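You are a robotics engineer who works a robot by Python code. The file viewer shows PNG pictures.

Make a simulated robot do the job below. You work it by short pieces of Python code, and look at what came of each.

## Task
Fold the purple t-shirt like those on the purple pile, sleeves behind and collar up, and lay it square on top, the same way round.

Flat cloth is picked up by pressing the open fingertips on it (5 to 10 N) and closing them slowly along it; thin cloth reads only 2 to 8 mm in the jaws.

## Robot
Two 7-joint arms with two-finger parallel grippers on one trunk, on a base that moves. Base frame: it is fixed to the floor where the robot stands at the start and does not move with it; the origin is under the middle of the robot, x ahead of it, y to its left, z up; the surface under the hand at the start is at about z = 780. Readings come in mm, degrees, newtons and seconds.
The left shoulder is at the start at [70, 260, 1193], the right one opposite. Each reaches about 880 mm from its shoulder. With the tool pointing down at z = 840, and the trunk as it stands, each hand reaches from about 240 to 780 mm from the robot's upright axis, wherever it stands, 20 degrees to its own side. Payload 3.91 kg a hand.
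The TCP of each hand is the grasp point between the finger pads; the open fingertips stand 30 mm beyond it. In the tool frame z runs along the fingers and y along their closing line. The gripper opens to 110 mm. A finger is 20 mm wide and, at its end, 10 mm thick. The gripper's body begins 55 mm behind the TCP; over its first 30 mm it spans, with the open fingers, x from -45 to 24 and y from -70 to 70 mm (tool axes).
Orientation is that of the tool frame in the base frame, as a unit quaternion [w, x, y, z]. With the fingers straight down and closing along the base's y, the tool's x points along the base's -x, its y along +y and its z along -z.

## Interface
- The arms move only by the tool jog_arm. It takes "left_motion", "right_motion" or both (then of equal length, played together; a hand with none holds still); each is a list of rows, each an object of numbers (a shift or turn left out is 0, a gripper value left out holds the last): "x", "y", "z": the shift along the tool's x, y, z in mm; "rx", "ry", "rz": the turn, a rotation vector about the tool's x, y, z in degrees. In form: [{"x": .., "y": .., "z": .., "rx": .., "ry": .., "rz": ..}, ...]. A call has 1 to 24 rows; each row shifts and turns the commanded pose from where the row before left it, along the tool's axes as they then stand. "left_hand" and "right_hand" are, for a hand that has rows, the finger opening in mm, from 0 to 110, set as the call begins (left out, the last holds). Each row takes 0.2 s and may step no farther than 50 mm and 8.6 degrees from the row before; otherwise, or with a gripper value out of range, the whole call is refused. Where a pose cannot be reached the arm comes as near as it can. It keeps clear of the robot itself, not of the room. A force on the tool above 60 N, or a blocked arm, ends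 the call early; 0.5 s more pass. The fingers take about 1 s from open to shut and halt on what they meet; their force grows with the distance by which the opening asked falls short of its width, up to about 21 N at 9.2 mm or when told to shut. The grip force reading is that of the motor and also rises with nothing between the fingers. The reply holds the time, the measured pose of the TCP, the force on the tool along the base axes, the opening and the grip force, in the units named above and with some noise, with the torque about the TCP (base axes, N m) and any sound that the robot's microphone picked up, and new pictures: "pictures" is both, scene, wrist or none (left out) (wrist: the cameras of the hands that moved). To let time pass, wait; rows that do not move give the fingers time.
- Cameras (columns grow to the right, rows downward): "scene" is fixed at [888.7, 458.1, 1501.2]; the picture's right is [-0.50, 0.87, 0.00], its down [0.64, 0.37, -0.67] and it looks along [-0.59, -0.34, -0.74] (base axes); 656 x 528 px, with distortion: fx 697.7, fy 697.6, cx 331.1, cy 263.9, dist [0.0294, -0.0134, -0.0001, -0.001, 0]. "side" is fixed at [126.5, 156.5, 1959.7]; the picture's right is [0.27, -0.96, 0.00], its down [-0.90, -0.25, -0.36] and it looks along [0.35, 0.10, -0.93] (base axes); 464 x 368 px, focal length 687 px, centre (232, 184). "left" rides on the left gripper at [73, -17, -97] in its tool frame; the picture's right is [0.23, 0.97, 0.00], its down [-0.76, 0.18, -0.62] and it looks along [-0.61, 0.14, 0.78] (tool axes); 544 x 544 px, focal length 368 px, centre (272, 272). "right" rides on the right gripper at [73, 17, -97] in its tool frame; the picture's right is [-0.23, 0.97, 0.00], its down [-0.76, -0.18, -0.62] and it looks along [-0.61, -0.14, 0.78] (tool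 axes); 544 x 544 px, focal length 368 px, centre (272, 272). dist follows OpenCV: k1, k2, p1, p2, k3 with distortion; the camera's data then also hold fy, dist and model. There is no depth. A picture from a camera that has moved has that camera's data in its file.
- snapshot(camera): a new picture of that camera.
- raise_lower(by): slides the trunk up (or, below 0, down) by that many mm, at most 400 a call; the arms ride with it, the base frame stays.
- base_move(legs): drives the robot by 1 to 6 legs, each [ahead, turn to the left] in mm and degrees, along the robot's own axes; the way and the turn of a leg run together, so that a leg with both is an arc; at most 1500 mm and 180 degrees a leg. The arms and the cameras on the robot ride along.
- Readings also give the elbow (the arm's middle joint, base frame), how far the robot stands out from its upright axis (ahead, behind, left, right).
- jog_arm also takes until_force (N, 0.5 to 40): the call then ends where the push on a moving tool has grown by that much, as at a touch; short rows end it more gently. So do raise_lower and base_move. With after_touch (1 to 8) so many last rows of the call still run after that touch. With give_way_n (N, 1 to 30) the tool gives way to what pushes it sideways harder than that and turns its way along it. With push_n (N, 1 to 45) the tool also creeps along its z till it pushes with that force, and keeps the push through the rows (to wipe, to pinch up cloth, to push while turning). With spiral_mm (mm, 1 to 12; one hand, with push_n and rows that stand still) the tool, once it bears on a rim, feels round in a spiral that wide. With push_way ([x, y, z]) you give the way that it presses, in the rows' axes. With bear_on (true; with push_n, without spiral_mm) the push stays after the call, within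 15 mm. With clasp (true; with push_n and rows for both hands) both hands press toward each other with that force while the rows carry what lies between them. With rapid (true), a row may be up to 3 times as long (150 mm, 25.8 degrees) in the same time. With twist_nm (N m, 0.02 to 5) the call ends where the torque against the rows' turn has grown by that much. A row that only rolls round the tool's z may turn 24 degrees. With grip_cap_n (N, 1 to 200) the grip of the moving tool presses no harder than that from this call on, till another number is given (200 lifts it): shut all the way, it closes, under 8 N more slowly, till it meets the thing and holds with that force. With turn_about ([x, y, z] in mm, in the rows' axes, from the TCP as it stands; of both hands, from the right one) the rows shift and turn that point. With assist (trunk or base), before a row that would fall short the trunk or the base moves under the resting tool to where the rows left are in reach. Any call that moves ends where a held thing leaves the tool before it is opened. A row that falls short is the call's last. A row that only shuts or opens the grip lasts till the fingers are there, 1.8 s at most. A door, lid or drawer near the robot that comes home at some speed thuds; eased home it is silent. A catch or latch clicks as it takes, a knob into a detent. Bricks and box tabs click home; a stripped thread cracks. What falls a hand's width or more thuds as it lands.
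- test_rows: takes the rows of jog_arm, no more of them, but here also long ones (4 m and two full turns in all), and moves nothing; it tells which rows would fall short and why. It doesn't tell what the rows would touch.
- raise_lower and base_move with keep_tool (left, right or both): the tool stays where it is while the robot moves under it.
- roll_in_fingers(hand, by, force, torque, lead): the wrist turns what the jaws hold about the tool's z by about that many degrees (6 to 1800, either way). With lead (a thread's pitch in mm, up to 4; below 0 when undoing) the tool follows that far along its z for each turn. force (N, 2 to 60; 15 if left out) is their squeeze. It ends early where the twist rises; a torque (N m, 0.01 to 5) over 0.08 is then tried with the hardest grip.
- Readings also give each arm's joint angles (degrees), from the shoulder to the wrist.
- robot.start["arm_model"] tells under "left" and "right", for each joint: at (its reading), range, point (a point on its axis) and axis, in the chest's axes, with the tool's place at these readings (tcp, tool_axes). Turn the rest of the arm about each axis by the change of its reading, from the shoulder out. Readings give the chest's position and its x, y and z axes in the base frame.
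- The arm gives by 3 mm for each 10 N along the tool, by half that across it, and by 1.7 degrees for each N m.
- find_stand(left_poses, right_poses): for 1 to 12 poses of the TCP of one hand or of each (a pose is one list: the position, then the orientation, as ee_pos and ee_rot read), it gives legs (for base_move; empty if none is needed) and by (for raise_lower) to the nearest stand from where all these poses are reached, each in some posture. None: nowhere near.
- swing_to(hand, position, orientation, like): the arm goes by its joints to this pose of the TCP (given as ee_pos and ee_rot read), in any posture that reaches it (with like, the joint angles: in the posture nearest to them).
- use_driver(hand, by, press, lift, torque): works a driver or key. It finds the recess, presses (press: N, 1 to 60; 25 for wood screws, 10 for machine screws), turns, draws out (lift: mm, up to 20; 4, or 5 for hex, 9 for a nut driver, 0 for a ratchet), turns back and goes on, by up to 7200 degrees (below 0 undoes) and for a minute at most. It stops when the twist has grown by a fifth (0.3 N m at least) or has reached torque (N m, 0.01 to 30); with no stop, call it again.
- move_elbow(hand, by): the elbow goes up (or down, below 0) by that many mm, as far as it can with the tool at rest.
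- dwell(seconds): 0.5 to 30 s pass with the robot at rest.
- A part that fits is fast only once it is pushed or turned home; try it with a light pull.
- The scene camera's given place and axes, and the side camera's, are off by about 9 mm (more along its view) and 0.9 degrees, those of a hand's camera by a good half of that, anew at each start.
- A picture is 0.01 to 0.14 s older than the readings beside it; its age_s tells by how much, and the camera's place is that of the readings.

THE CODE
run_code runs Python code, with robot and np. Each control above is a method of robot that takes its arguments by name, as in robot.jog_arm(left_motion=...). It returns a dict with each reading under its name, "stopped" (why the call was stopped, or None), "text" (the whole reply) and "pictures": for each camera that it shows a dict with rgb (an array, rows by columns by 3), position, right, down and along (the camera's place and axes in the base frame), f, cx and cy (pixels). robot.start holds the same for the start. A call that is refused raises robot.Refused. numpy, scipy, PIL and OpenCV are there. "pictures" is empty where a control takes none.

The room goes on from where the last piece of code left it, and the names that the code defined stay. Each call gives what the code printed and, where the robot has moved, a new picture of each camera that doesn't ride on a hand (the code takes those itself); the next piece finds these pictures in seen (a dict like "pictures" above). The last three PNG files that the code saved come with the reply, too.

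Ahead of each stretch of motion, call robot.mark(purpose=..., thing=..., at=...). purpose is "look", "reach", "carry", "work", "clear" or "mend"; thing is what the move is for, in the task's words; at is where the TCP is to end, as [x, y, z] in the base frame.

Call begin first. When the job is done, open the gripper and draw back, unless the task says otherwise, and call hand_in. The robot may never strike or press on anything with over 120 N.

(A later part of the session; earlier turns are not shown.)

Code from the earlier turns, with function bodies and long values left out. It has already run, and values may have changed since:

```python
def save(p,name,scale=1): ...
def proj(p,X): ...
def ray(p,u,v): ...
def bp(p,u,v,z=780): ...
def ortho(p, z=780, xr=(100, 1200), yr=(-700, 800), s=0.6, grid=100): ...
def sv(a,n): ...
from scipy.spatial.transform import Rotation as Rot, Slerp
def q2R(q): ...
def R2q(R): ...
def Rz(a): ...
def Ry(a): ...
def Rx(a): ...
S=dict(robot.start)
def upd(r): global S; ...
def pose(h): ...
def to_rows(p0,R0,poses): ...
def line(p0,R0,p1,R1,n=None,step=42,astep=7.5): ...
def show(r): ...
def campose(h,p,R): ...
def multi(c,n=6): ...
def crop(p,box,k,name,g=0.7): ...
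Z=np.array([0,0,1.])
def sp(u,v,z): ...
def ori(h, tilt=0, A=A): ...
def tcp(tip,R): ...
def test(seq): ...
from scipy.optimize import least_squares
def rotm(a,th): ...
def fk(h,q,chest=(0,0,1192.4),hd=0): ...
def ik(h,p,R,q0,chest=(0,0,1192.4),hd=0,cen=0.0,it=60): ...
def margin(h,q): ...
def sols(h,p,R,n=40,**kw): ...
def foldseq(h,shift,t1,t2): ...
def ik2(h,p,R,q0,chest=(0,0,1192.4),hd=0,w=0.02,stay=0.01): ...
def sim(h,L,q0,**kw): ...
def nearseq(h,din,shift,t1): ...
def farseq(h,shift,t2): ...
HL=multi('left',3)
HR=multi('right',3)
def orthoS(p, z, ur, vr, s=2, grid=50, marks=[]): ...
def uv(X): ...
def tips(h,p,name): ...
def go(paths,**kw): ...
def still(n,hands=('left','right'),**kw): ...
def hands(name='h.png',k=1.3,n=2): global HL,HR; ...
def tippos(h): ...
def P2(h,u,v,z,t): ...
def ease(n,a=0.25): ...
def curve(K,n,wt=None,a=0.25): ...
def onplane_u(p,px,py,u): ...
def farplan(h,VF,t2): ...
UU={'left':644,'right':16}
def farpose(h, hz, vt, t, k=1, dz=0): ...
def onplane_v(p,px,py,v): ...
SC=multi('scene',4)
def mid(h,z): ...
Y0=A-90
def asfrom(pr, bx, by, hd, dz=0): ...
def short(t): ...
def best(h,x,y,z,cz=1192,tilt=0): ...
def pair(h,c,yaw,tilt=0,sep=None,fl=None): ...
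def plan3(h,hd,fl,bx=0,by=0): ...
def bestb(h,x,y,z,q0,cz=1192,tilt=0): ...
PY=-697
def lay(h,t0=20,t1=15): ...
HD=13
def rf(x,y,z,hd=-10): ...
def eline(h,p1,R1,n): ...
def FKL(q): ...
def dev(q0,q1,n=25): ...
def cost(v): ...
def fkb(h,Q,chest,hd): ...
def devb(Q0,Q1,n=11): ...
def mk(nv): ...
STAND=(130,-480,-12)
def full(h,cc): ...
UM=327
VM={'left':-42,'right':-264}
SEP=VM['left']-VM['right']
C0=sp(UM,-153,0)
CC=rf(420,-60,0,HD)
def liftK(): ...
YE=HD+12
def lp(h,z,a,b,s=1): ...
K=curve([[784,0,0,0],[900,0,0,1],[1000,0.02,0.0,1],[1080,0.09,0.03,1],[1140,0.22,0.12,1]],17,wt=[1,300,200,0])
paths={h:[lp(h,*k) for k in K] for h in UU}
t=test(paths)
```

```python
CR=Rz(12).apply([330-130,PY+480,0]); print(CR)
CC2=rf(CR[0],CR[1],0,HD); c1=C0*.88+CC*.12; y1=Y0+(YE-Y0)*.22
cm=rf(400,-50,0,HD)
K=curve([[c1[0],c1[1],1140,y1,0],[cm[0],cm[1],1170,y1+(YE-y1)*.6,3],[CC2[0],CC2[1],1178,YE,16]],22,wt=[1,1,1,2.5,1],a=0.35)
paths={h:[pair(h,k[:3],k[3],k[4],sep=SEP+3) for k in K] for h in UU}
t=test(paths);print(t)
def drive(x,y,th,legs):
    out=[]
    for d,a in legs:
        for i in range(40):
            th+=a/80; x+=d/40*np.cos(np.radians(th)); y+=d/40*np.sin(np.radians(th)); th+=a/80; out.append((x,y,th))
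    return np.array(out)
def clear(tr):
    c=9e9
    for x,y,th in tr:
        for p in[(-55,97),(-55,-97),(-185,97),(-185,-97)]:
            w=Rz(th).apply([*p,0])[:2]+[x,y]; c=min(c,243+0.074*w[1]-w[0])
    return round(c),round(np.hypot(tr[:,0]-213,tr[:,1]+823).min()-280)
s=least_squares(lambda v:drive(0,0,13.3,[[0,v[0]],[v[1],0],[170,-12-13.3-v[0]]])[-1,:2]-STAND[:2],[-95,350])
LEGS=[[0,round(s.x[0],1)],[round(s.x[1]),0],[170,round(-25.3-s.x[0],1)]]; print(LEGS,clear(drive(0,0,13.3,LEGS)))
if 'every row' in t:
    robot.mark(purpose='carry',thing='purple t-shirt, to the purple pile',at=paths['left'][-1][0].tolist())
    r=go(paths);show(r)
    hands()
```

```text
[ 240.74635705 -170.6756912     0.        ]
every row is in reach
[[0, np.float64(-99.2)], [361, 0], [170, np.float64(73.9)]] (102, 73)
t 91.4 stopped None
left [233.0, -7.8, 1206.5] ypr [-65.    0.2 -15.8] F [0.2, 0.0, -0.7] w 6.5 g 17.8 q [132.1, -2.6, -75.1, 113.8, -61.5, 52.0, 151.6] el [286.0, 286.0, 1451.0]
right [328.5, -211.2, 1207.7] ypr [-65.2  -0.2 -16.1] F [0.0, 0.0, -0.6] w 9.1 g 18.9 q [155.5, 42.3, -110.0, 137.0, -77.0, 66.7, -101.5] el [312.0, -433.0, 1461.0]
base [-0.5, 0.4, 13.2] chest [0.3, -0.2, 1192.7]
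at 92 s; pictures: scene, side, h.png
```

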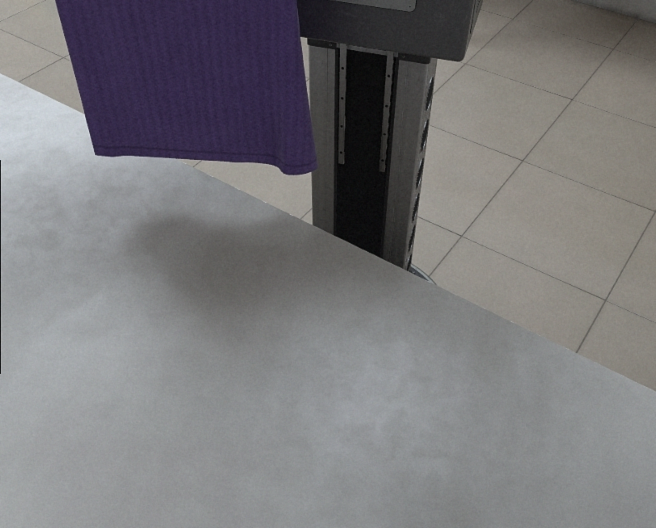

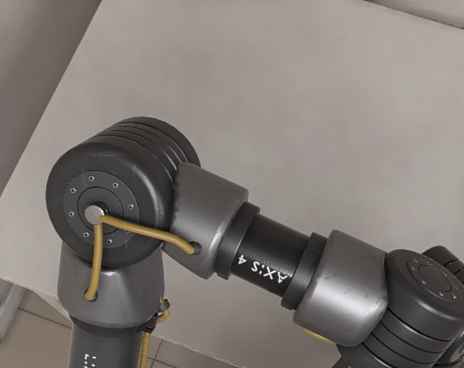

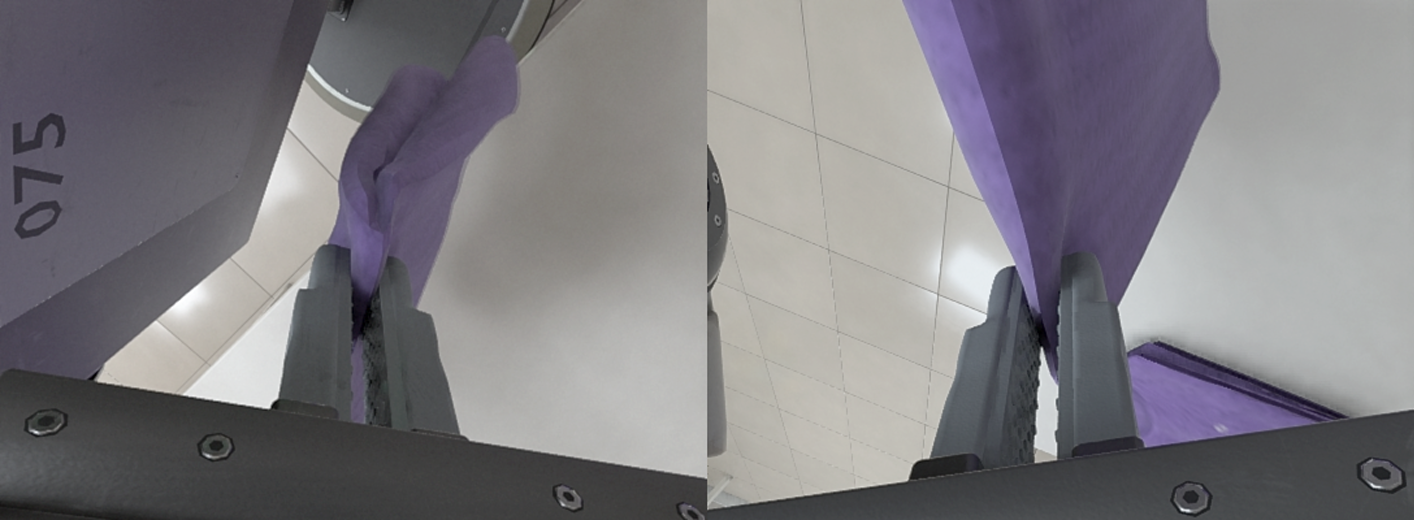

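```python
robot.mark(purpose='carry',thing='purple t-shirt, to the purple pile',at=pair('left',[330,PY,1178],0,16)[0].tolist())
r=upd(robot.base_move(legs=[[float(a),float(b)] for a,b in LEGS]));show(r)
print(r['text'][:300])
hands(n=4)
sv(np.hstack([ortho(p,z=805,xr=(200,800),yr=(-950,-450),s=1.4,grid=50) for p in(HL,HR)]),'o1.png')
print(tippos('left'),tippos('right'))
```

```text
t 101.6 stopped None
left [348.8, -583.5, 1206.6] ypr [-88.6   0.3 -15.9] F [0.0, -0.1, -0.6] w 6.5 g 17.6 q [132.0, -2.7, -75.1, 113.7, -61.6, 52.1, 151.7] el [517.0, -336.0, 1450.0]
right [354.0, -807.8, 1207.3] ypr [-88.5  -0.  -16. ] F [-0.2, 0.3, -0.6] w 8.7 g 17.8 q [155.4, 42.3, -109.8, 137.1, -77.1, 66.7, -101.8] el [251.0, -1004.0, 1461.0]
base [140.2, -482.7, -10.5] chest [138.8, -482.5, 1192.7]
time: 101.6
left_ee_pos: [348.8, -583.5, 1206.6]
left_ee_rot: [-0.098, 0.691, 0.709, -0.097]
left_wrist_force: [0.0, -0.1, -0.6]
left_torque: [-0.07, 0.02, -0.04]
left_gripper_width: 6.5
left_finger_force: 17.6
left_joint angles: [132.0, -2.7, -75.1, 113.7, -61.6, 52.1, 151.7]
left_elbow: [517.0, -3
[ 340.60269723 -583.56335227 1177.74172192] [ 345.72406963 -808.03247973 1178.4650398 ]
at 102 s; pictures: scene, side, h.png, o1.png
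```

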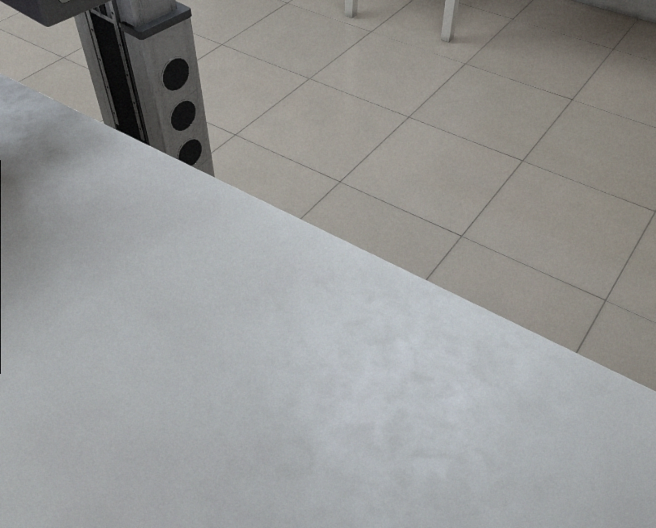

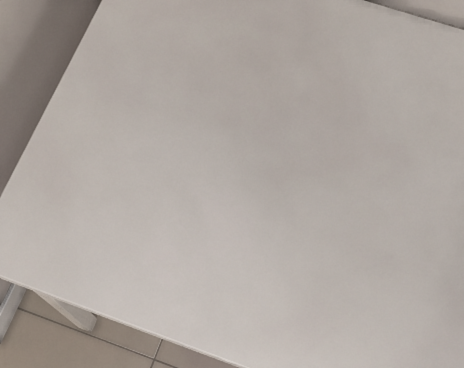

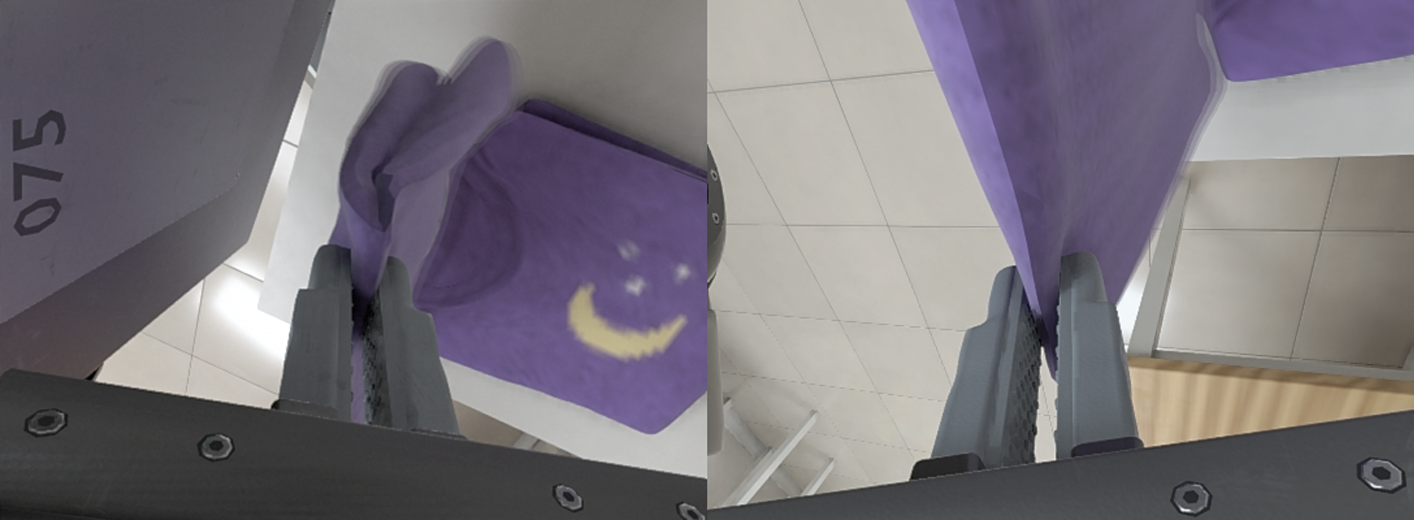

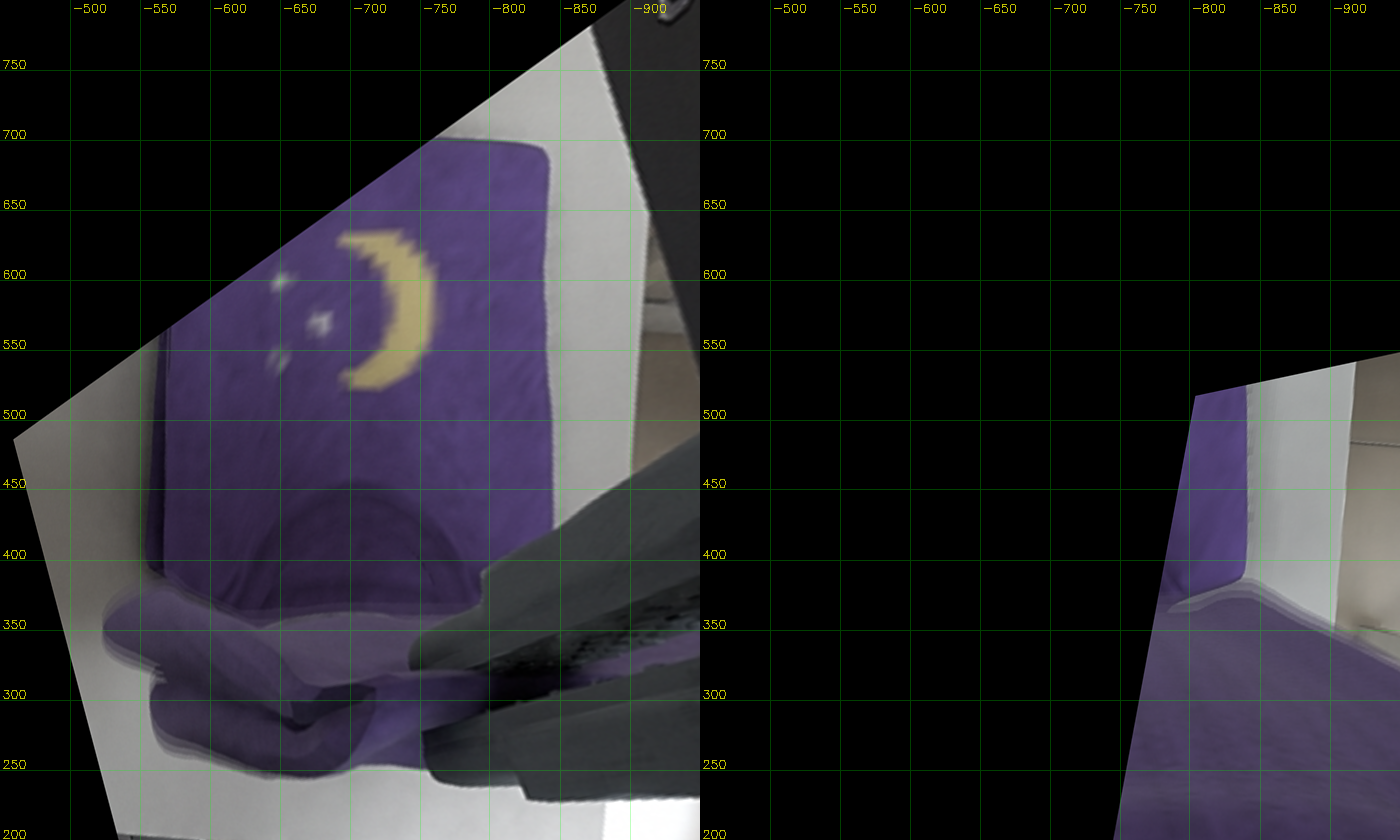

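```python
PYAW=-1.0
def lpose(h,x,z,t,yaw=PYAW,dy=0): return pair(h,[x,-702+dy+(x-530)*np.tan(np.radians(PYAW)),z],yaw,t,sep=SEP+3)
K=curve([[343,1178,16,1.3,3],[334,1142,16,0,1],[340,1113,16,PYAW,0],[388,1097,16,PYAW,0],[450,1052,16,PYAW,0]],12,wt=[1,1,0,0,0])
paths={h:[lpose(h,*k) for k in K] for h in UU}
t=test({h:paths[h]+[lpose(h,560,945,17),lpose(h,640,865,18),lpose(h,680,822,20),lpose(h,705,835,12),lpose(h,715,880,0)] for h in UU});print(t)
if 'every row' in t:
    robot.mark(purpose='carry',thing='purple t-shirt, lay it on the purple pile',at=paths['left'][-1][0].tolist())
    r=go(paths);show(r)
    hands(n=2)
    sv(np.hstack([ortho(p,z=808,xr=(200,800),yr=(-950,-450),s=1.4,grid=50) for p in(HL,HR)]),'o1.png')
```

```text
right hand would fall short: row 4, 5 (row 4: joint 1, 4 at its end (1 is at the shoulder); short by 7.0 mm and 0.0 degrees; another posture of the arm reaches the last pose; with assist the robot looks for a place from which the rows are in reach)
at 104 s; pictures: scene, side
```

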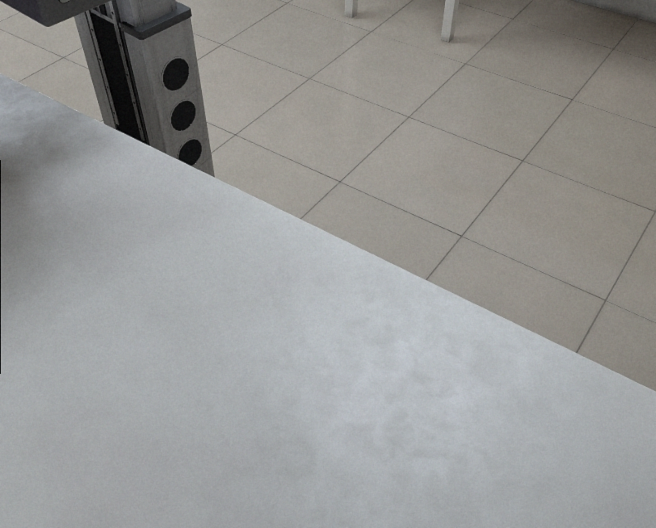

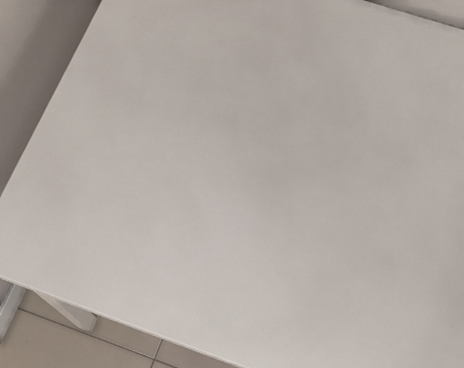

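```python
K=curve([[343,1178,16,1.3,3],[339,1142,20,0,1],[343,1113,22,PYAW,0],[390,1097,20,PYAW,0],[450,1052,18,PYAW,0]],12,wt=[1,1,0,0,0])
paths={h:[lpose(h,*k) for k in K] for h in UU}
t=test({h:paths[h]+[lpose(h,560,945,18),lpose(h,640,865,18),lpose(h,680,822,20),lpose(h,705,835,12),lpose(h,715,880,0)] for h in UU});print(t)
if 'every row' in t:
    robot.mark(purpose='carry',thing='purple t-shirt, lay it on the purple pile',at=paths['left'][-1][0].tolist())
    r=go(paths);show(r)
    hands(n=2)
    sv(np.hstack([ortho(p,z=808,xr=(200,800),yr=(-950,-450),s=1.4,grid=50) for p in(HL,HR)]),'o1.png')
```

```text
every row is in reach
t 106.9 stopped None
left [461.5, -588.5, 1080.2] ypr [-90.9   0.2 -18.1] F [0.0, 0.2, -0.7] w 6.5 g 17.7 q [119.3, -1.7, -96.0, 107.9, -61.7, 40.7, 128.0] el [573.0, -340.0, 1374.0]
right [457.4, -813.2, 1080.2] ypr [-90.8   0.  -18.1] F [-0.2, -0.1, -0.2] w 8.7 g 18.1 q [134.0, 34.6, -122.9, 126.0, -70.4, 42.8, -106.2] el [368.0, -986.0, 1407.0]
base [140.1, -482.7, -10.5] chest [139.1, -482.3, 1192.2]
at 107 s; pictures: scene, side, h.png, o1.png
```

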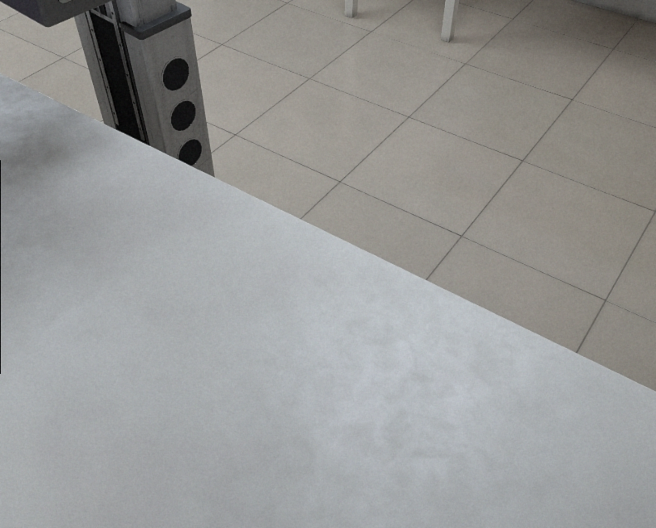

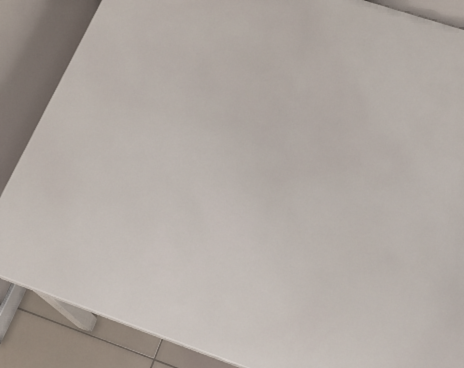

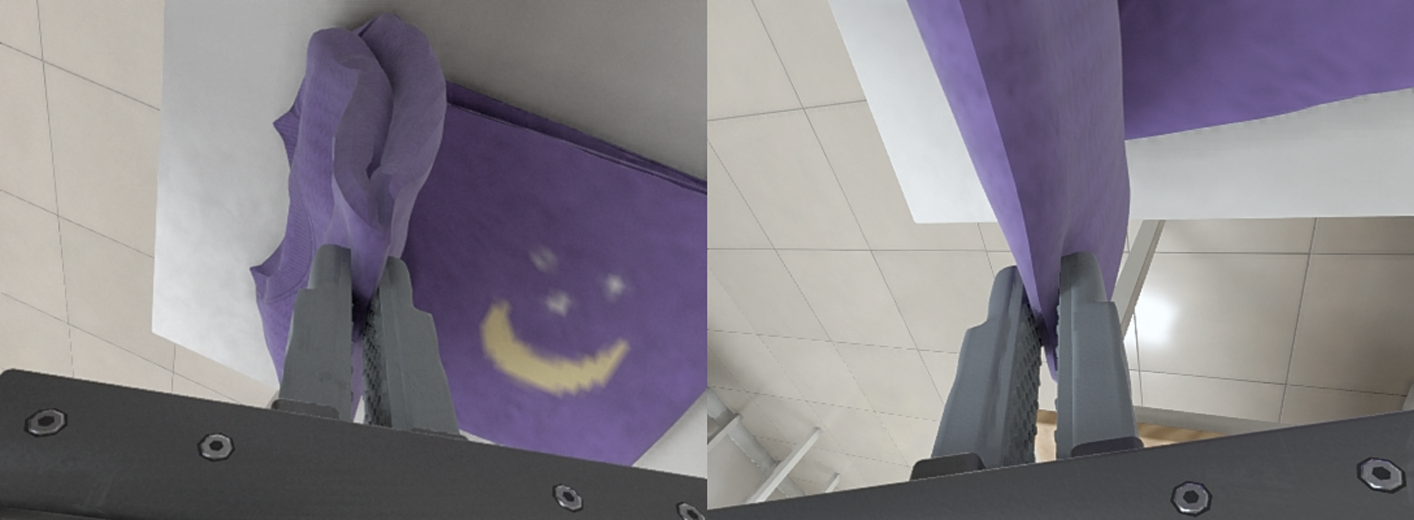

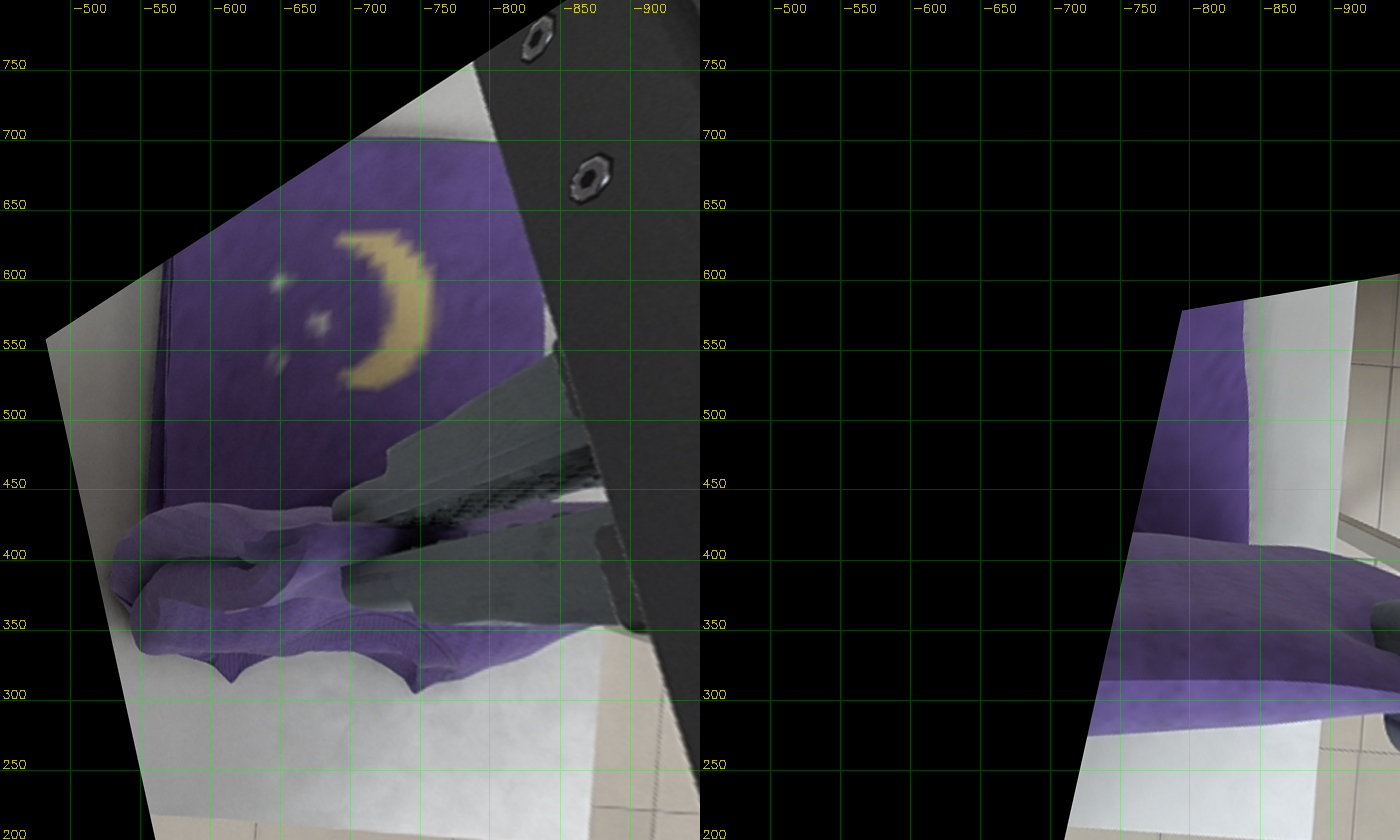

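```python
n=Rz(YE).apply([1,0,0]); tl=Rz(YE).apply([0,1,0])
for px in[(95,155),(200,158),(272,163),(298,175),(316,168),(56,0),(298,0)]:
    d=ray(SC,*px);o=np.array(SC['position']); out=[]
    for off in(15,35,55):
        X=o+d*(off-(o-CC2)@n)/(d@n); out.append((round((X-CC2)@tl),round(X[2])))
    print(px,out)
crop(HL,(170,0,400,260),4,'c1.png',0.6)
HLa,HRa=HL,HR
```

```text
(95, 155) [(-159, 846), (-149, 863), (-138, 880)]
(200, 158) [(-2, 852), (5, 868), (11, 885)]
(272, 163) [(104, 850), (108, 867), (112, 883)]
(298, 175) [(141, 830), (144, 847), (147, 864)]
(316, 168) [(168, 845), (171, 862), (173, 879)]
(56, 0) [(-146, 1086), (-135, 1096), (-125, 1107)]
(298, 0) [(151, 1100), (154, 1110), (156, 1120)]
at 107 s; pictures: c1.png
```

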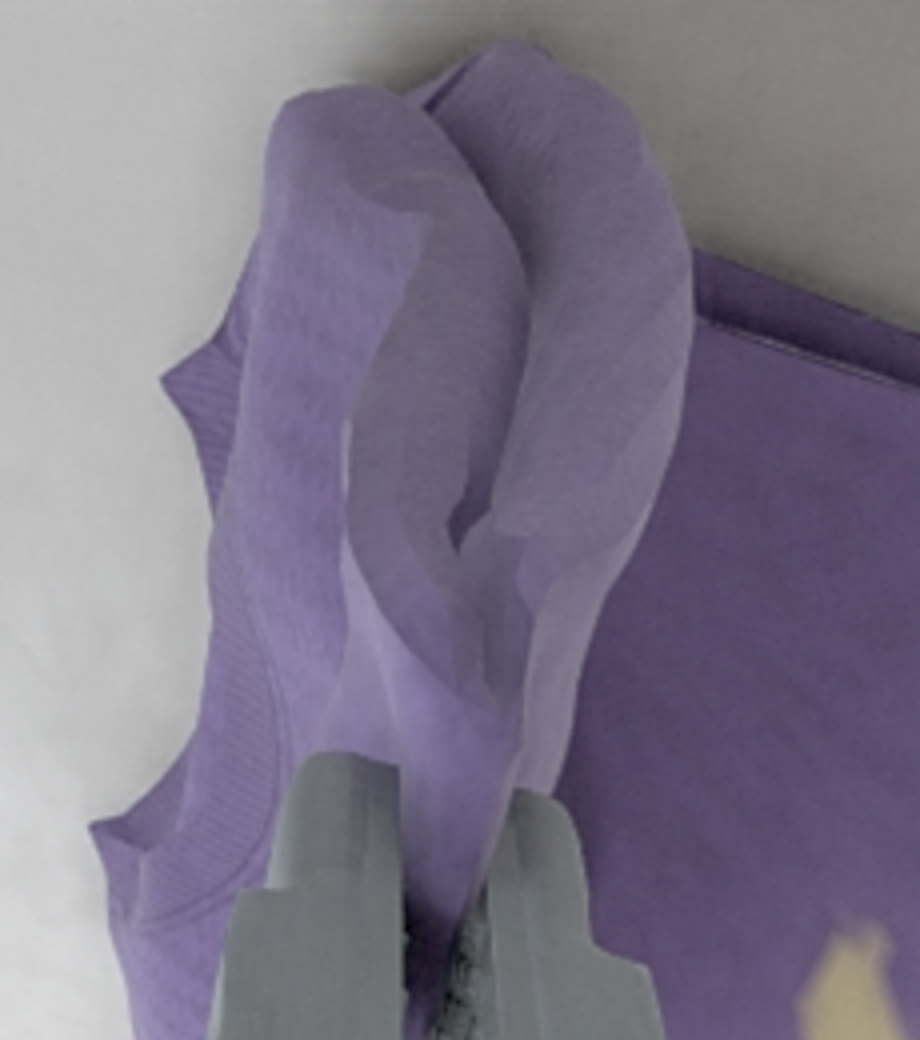

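```python
K=curve([[450,1052,18],[560,945,18],[640,865,19],[678,826,20]],14,wt=[1,1,0])
paths={h:[lpose(h,*k) for k in K] for h in UU}
robot.mark(purpose='carry',thing='purple t-shirt, lay it on the purple pile',at=paths['left'][-1][0].tolist())
r=go(paths);show(r)
hands(n=2)
sv(np.hstack([ortho(p,z=815,xr=(200,800),yr=(-950,-450),s=1.4,grid=50) for p in(HL,HR)]),'o1.png')
```

```text
t 110.6 stopped None
left [688.5, -592.7, 857.3] ypr [-91.2  -0.4 -20.2] F [-2.4, 0.7, 6.0] w 6.8 g 19.3 q [94.9, -17.2, -140.3, 46.3, -53.6, 57.1, 81.8] el [582.0, -432.0, 1196.0]
right [685.2, -817.1, 857.1] ypr [-91.2  -0.1 -20.1] F [-4.1, 0.0, 6.3] w 9.5 g 19.7 q [95.2, 2.0, -144.5, 48.3, -68.0, 51.0, -145.4] el [535.0, -815.0, 1199.0]
base [140.0, -482.7, -10.5] chest [137.6, -481.3, 1189.6]
at 111 s; pictures: scene, side, h.png, o1.png
```

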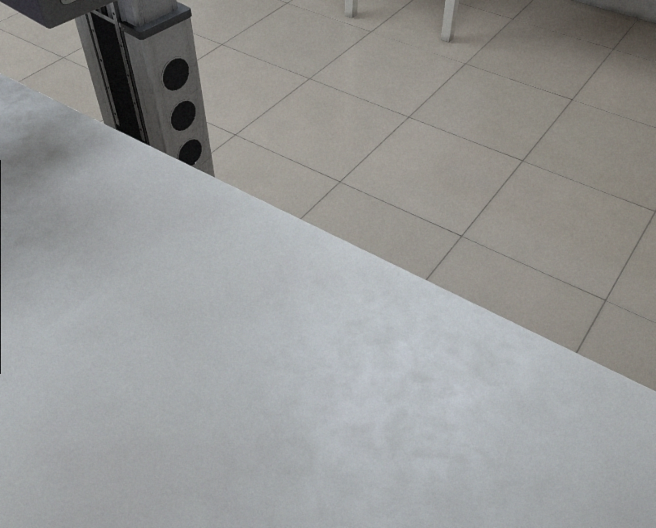

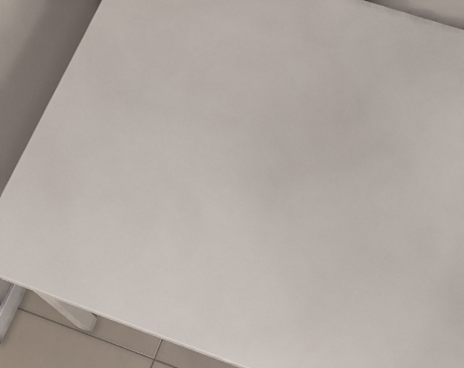

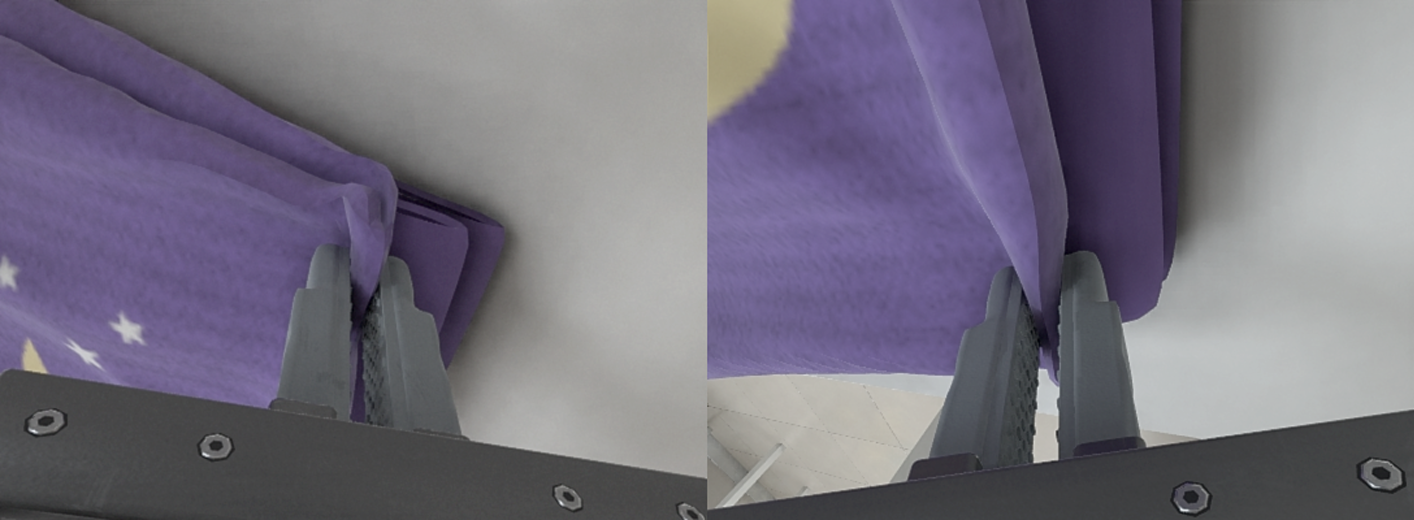

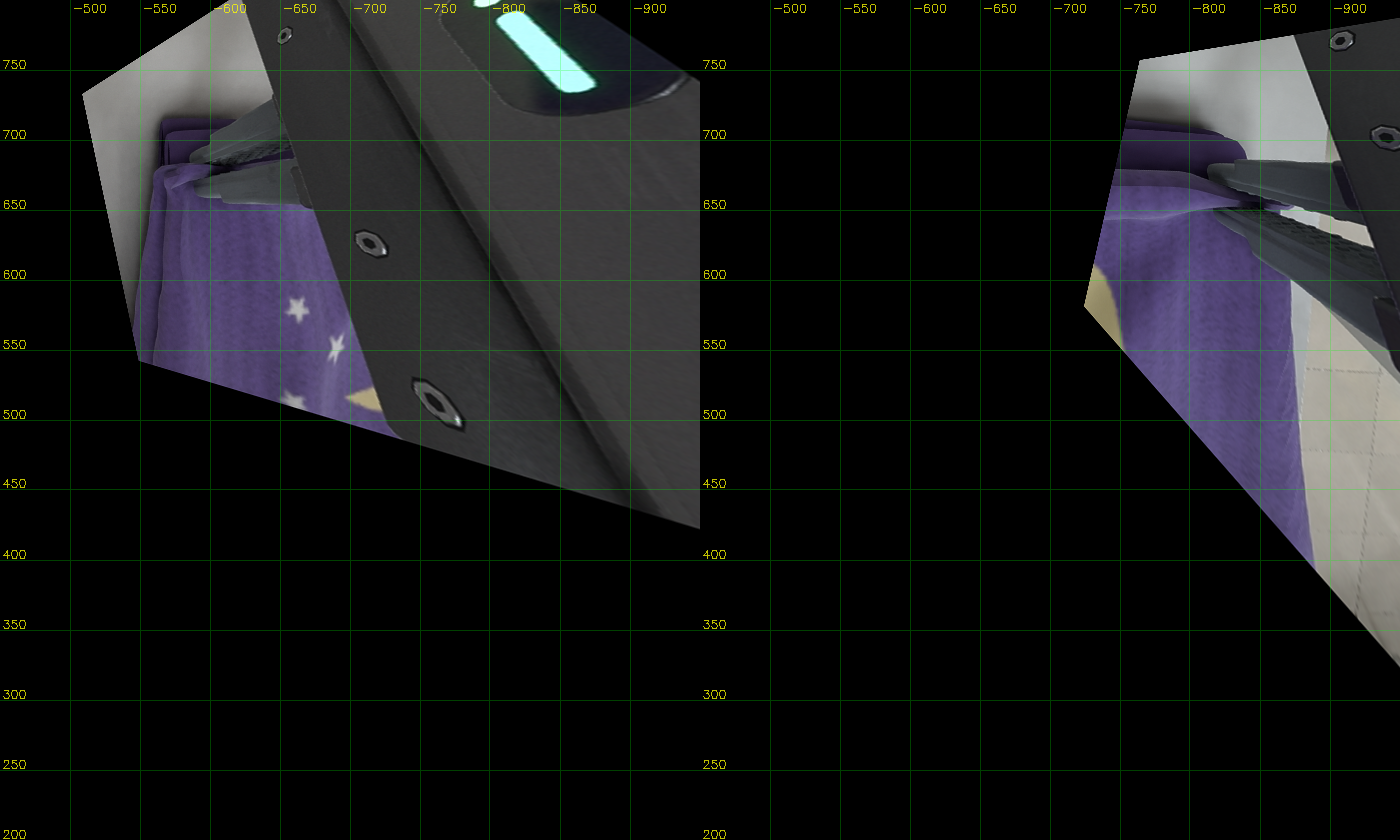

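```python
REL=[[680,835,18,0],[685,839,15,0],[695,846,10,0],[706,862,4,0],[706,895,0,0]]
paths={h:[lpose(h,x,z,t) for x,z,t,_ in REL] for h in UU}
END={'left':[530,-520,1090],'right':[530,-770,1090]}
for h in UU:
    p,R=paths[h][-1]; K=curve([p,[p[0]-30,p[1]+10,p[2]+50],END[h]],8,a=0.2); paths[h]+=[(k,R) for k in K]
t=test(paths);print(t)
if 'every row' in t:
    robot.mark(purpose='clear',thing='purple t-shirt on the pile',at=END['left'])
    r=go(paths,left_hand=64,right_hand=64);show(r)
    hands(n=4)
    sv(np.hstack([ortho(p,z=830,xr=(250,800),yr=(-950,-450),s=1.5,grid=50) for p in(HL,HR)]),'o1.png')
```

```text
every row is in reach
t 113.9 stopped None
left [530.7, -521.1, 1087.0] ypr [-90.6   0.1   0.2] F [0.0, 0.2, 0.0] w 64.2 g 0.1 q [124.4, 6.4, -98.4, 117.8, -69.6, 27.8, 123.7] el [568.0, -285.0, 1404.0]
right [530.9, -771.5, 1087.2] ypr [-91.1   0.    0.3] F [-0.3, -0.2, -0.2] w 63.8 g 0.0 q [130.3, 31.2, -113.6, 123.4, -70.0, 27.3, -99.4] el [392.0, -968.0, 1402.0]
base [140.1, -482.7, -10.5] chest [139.4, -482.0, 1192.8]
at 114 s; pictures: scene, side, h.png, o1.png
```

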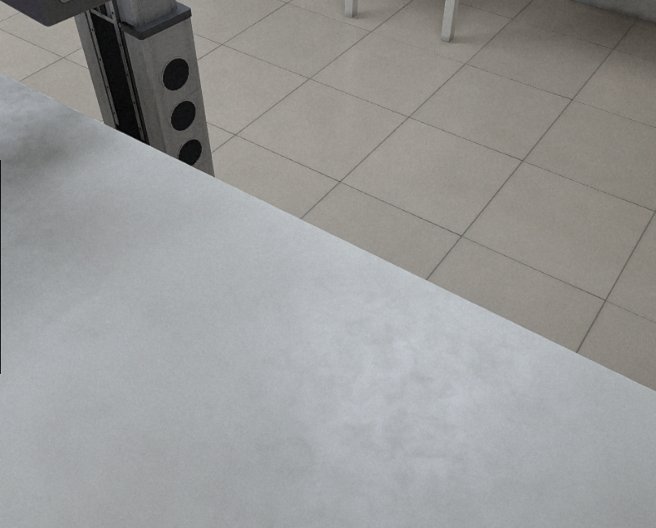

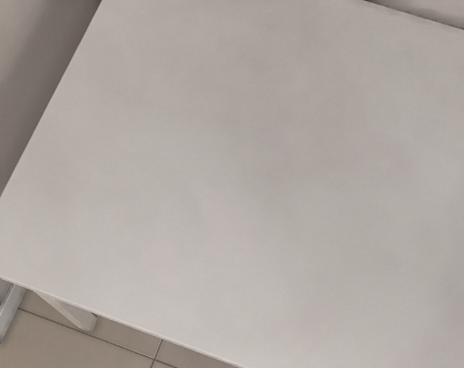

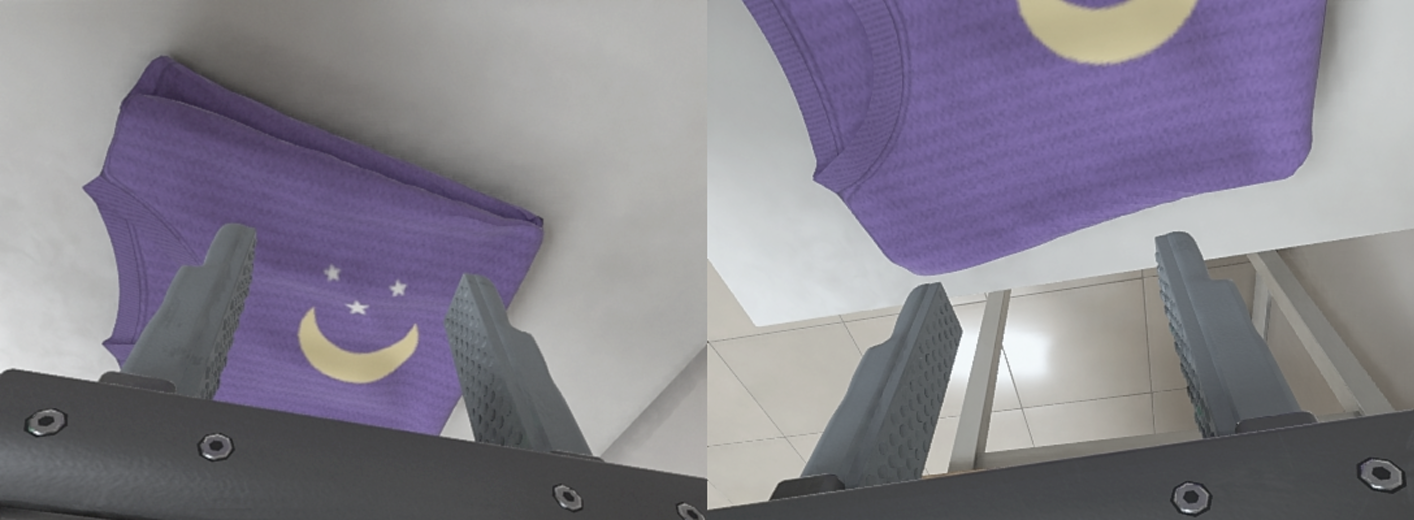

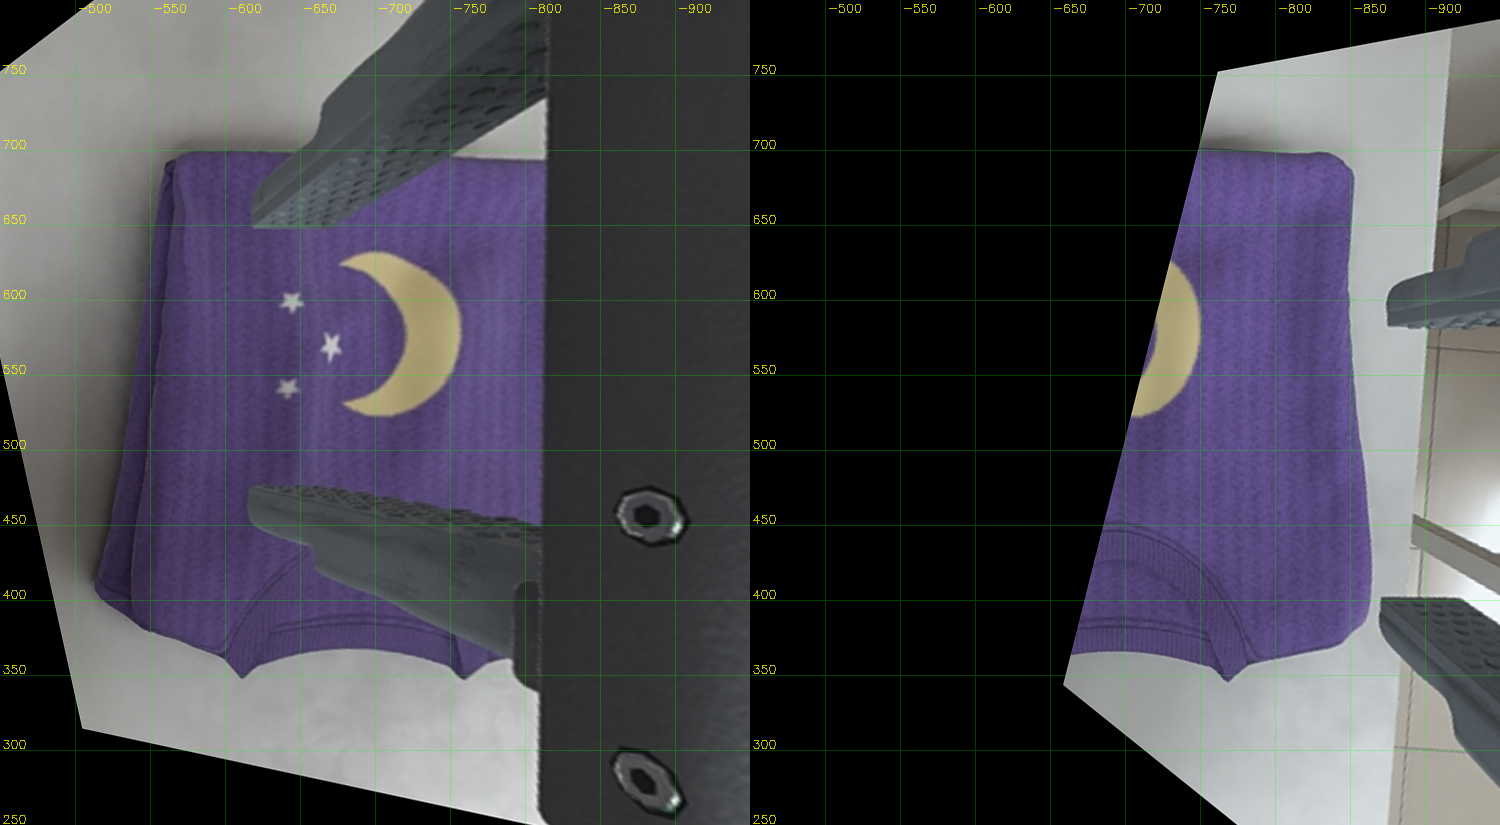

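```python
TL,TR=HL,HR
crop(HL,(40,20,440,320),3,'c1.png',0.6)
def spat(h,tip,pitch,camx,yaw=0,w=110):
    # one flat finger as a blade, pointing at the pile; tip = middle of its end face
    sg=-1 if h=='left' else 1
    z=Rz(yaw).apply([0,sg*np.cos(np.radians(pitch)),-np.sin(np.radians(pitch))]); x=Rz(yaw).apply([camx,0,0.]); y=np.cross(z,x)
    R=Rot.from_matrix(np.c_[x,y,z]); dn=y if y[2]<0 else -y
    return (np.array(tip,float)-30*z-(w/2+5)*dn,R)
for camx in(-1,1):
  for pitch in(15,25,35):
    L=[spat('left',[415,-470,900],55,camx),spat('left',[415,-470,835],pitch,camx),spat('left',[415,-540,822],pitch,camx),spat('left',[415,-630,829],pitch,camx),spat('left',[340,-630,835],pitch,camx)]
    print(camx,pitch,short(test({'left':L})))
```

```text
-1 15 ['left hand : row 1, 2, 3 (row 1: joint 7 at its end ; short by 94.0 mm and 52.0 degrees; another posture of the arm reaches the last pose']
-1 25 ['left hand : row 1, 2, 3 (row 1: joint 7 at its end ; short by 94.0 mm and 52.0 degrees; another posture of the arm reaches the last pose']
-1 35 ['left hand : row 1, 2, 3, 4, 5 (row 1: joint 7 at its end ; short by 94.0 mm and 52.0 degrees; another posture of the arm reaches the last pose']
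1 15 ['left hand : row 1, 2, 3, 4, 5 (row 1: joint 4 at its end ; short by 78.0 mm and 42.0 degrees; another posture of the arm reaches the last pose']
1 25 ['left hand : row 1, 2, 3, 4, 5 (row 1: joint 4 at its end ; short by 78.0 mm and 42.0 degrees; another posture of the arm reaches the last pose']
1 35 ['left hand : row 1, 2, 3, 4 (row 1: joint 4 at its end ; short by 78.0 mm and 42.0 degrees; another posture of the arm reaches the last pose']
at 114 s; pictures: scene, side, c1.png
```

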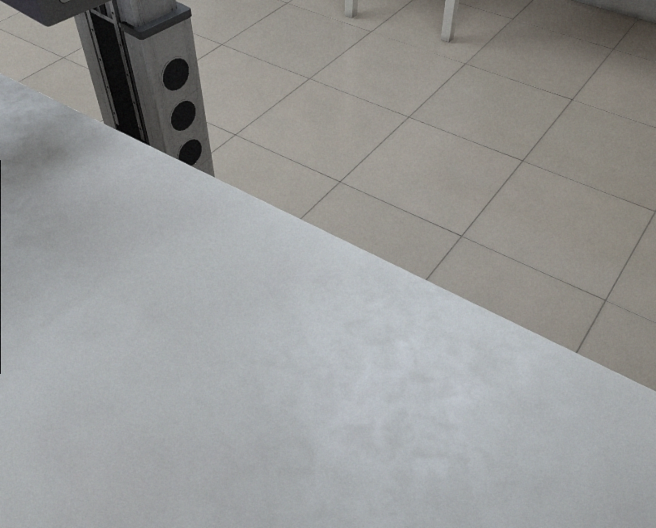

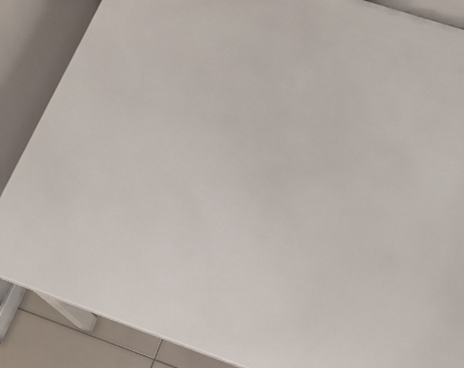

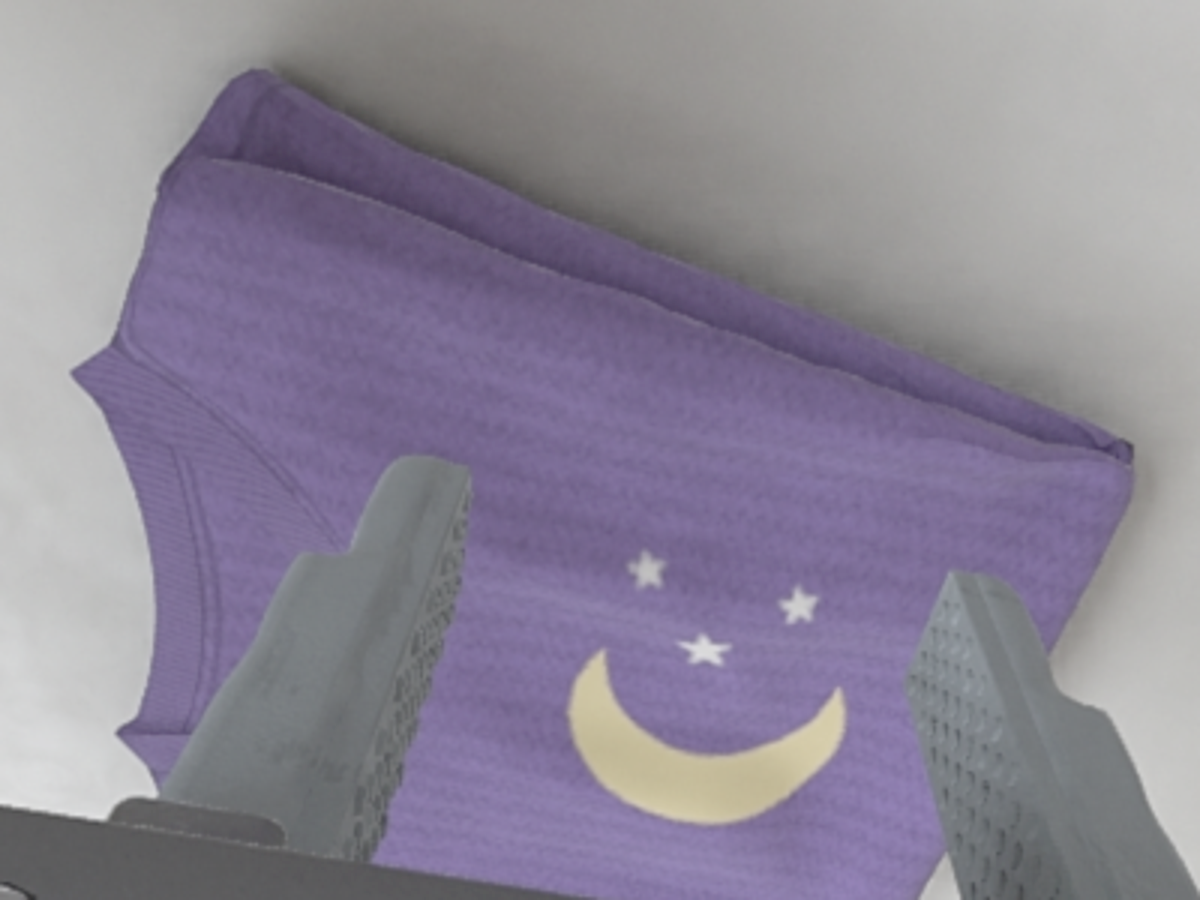

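```python
def blade(tip,pitch,cam=1,yaw=0,w=110,roll=0):
    # finger points along +x (turned by yaw), pad up; cam=+1: camera on the +y side; tip = middle of the lower finger's end face
    z=Rz(yaw).apply([np.cos(np.radians(pitch)),0,-np.sin(np.radians(pitch))]); x=Rz(yaw).apply([0,cam,0.]); y=np.cross(z,x)
    R=Rot.from_matrix(np.c_[x,y,z])*Rz(roll); y=R.apply([0,1,0]); dn=y if y[2]<0 else -y
    return (np.array(tip,float)-30*z-(w/2+5)*dn,R)
B0=np.array(S['chest position'][:2]); H0=np.degrees(np.arctan2(S['chest axes'][0][1],S['chest axes'][0][0])); print(B0,H0)
for back in(200,260,320):
  b=B0-back*Rz(H0).apply([1,0,0])[:2]
  for cam in(1,-1):
    for pitch in(20,):
        L=[blade([380,-560,930],50,cam),blade([425,-490,835],pitch,cam),blade([425,-650,829],pitch,cam),blade([340,-650,835],pitch,cam),blade([340,-880,835],pitch,cam),blade([425,-880,829],pitch,cam)]
        out,qs=sim('right',[(pose('right')[0]+np.r_[b-B0,0],pose('right')[1])]+L,S['right_joint angles'],chest=(*b,1192),hd=H0)
        print(back,cam,pitch,out,qs[2].round(),short(test({'right':[asfrom(p,*b,H0) for p in L]})))
```

```text
[ 139.4 -482. ] -10.47499238136063
200 1 20 [(0, 18), (0, 13), (62, 0), (56, 0), (0, 3), (28, 0), (54, 0)] [  99.  -23. -133.  112.  -84.  -62.  -40.] ['right hand : row 1, 2, 3, 4, 5, 6 (row 1: the arm would meet the other arm; short by 9.0 mm and 2.0 degrees; another posture of the arm reaches the la']
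200 -1 20 [(0, 18), (0, 9), (62, 0), (56, 0), (0, 3), (28, 0), (54, 0)] [  99.  -23. -133.  112.  -84.  -62.  140.] ['right hand : row 1, 2, 3, 4, 5, 6 (row 1: the arm would meet the other arm; short by 7.0 mm and 6.0 degrees; another posture of the arm reaches the la']
260 1 20 [(0, 18), (0, 19), (18, 0), (13, 0), (0, 12), (51, 0), (87, 0)] [  96.  -23. -136.  102.  -84.  -64.  -43.] ['right hand : row 2, 3, 4, 5, 6 (row 2: the arm would meet the other arm; short by 116.0 mm and 30.0 degrees; another posture of the arm reaches the la']
260 -1 20 [(0, 18), (0, 18), (18, 0), (13, 0), (0, 12), (51, 0), (87, 0)] [  96.  -23. -136.  102.  -84.  -64.  137.] ['right hand : row 2, 3, 4, 5, 6 (row 2: the arm would meet the other arm; short by 115.0 mm and 29.0 degrees; another posture of the arm reaches the la']
320 1 20 [(0, 18), (0, 21), (0, 16), (1, 0), (10, 0), (80, 0), (126, 0)] [  83.   -1. -114.   96.  -49.  -79. -108.] ['right hand : row 2, 3, 4, 5, 6 (row 2: the arm would meet the other arm; short by 98.0 mm and 25.0 degrees; another posture of the arm reaches the las']
320 -1 20 [(0, 18), (0, 20), (0, 15), (0, 12), (0, 21), (0, 20), (0, 36)] [  82.    0. -113.   97.  -45.  -79.   66.] ['right hand : row 2, 3, 4 (row 2: the arm would meet the other arm; short by 95.0 mm and 24.0 degrees; another posture of the arm reaches the last pose']
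at 114 s; pictures: scene, side
```

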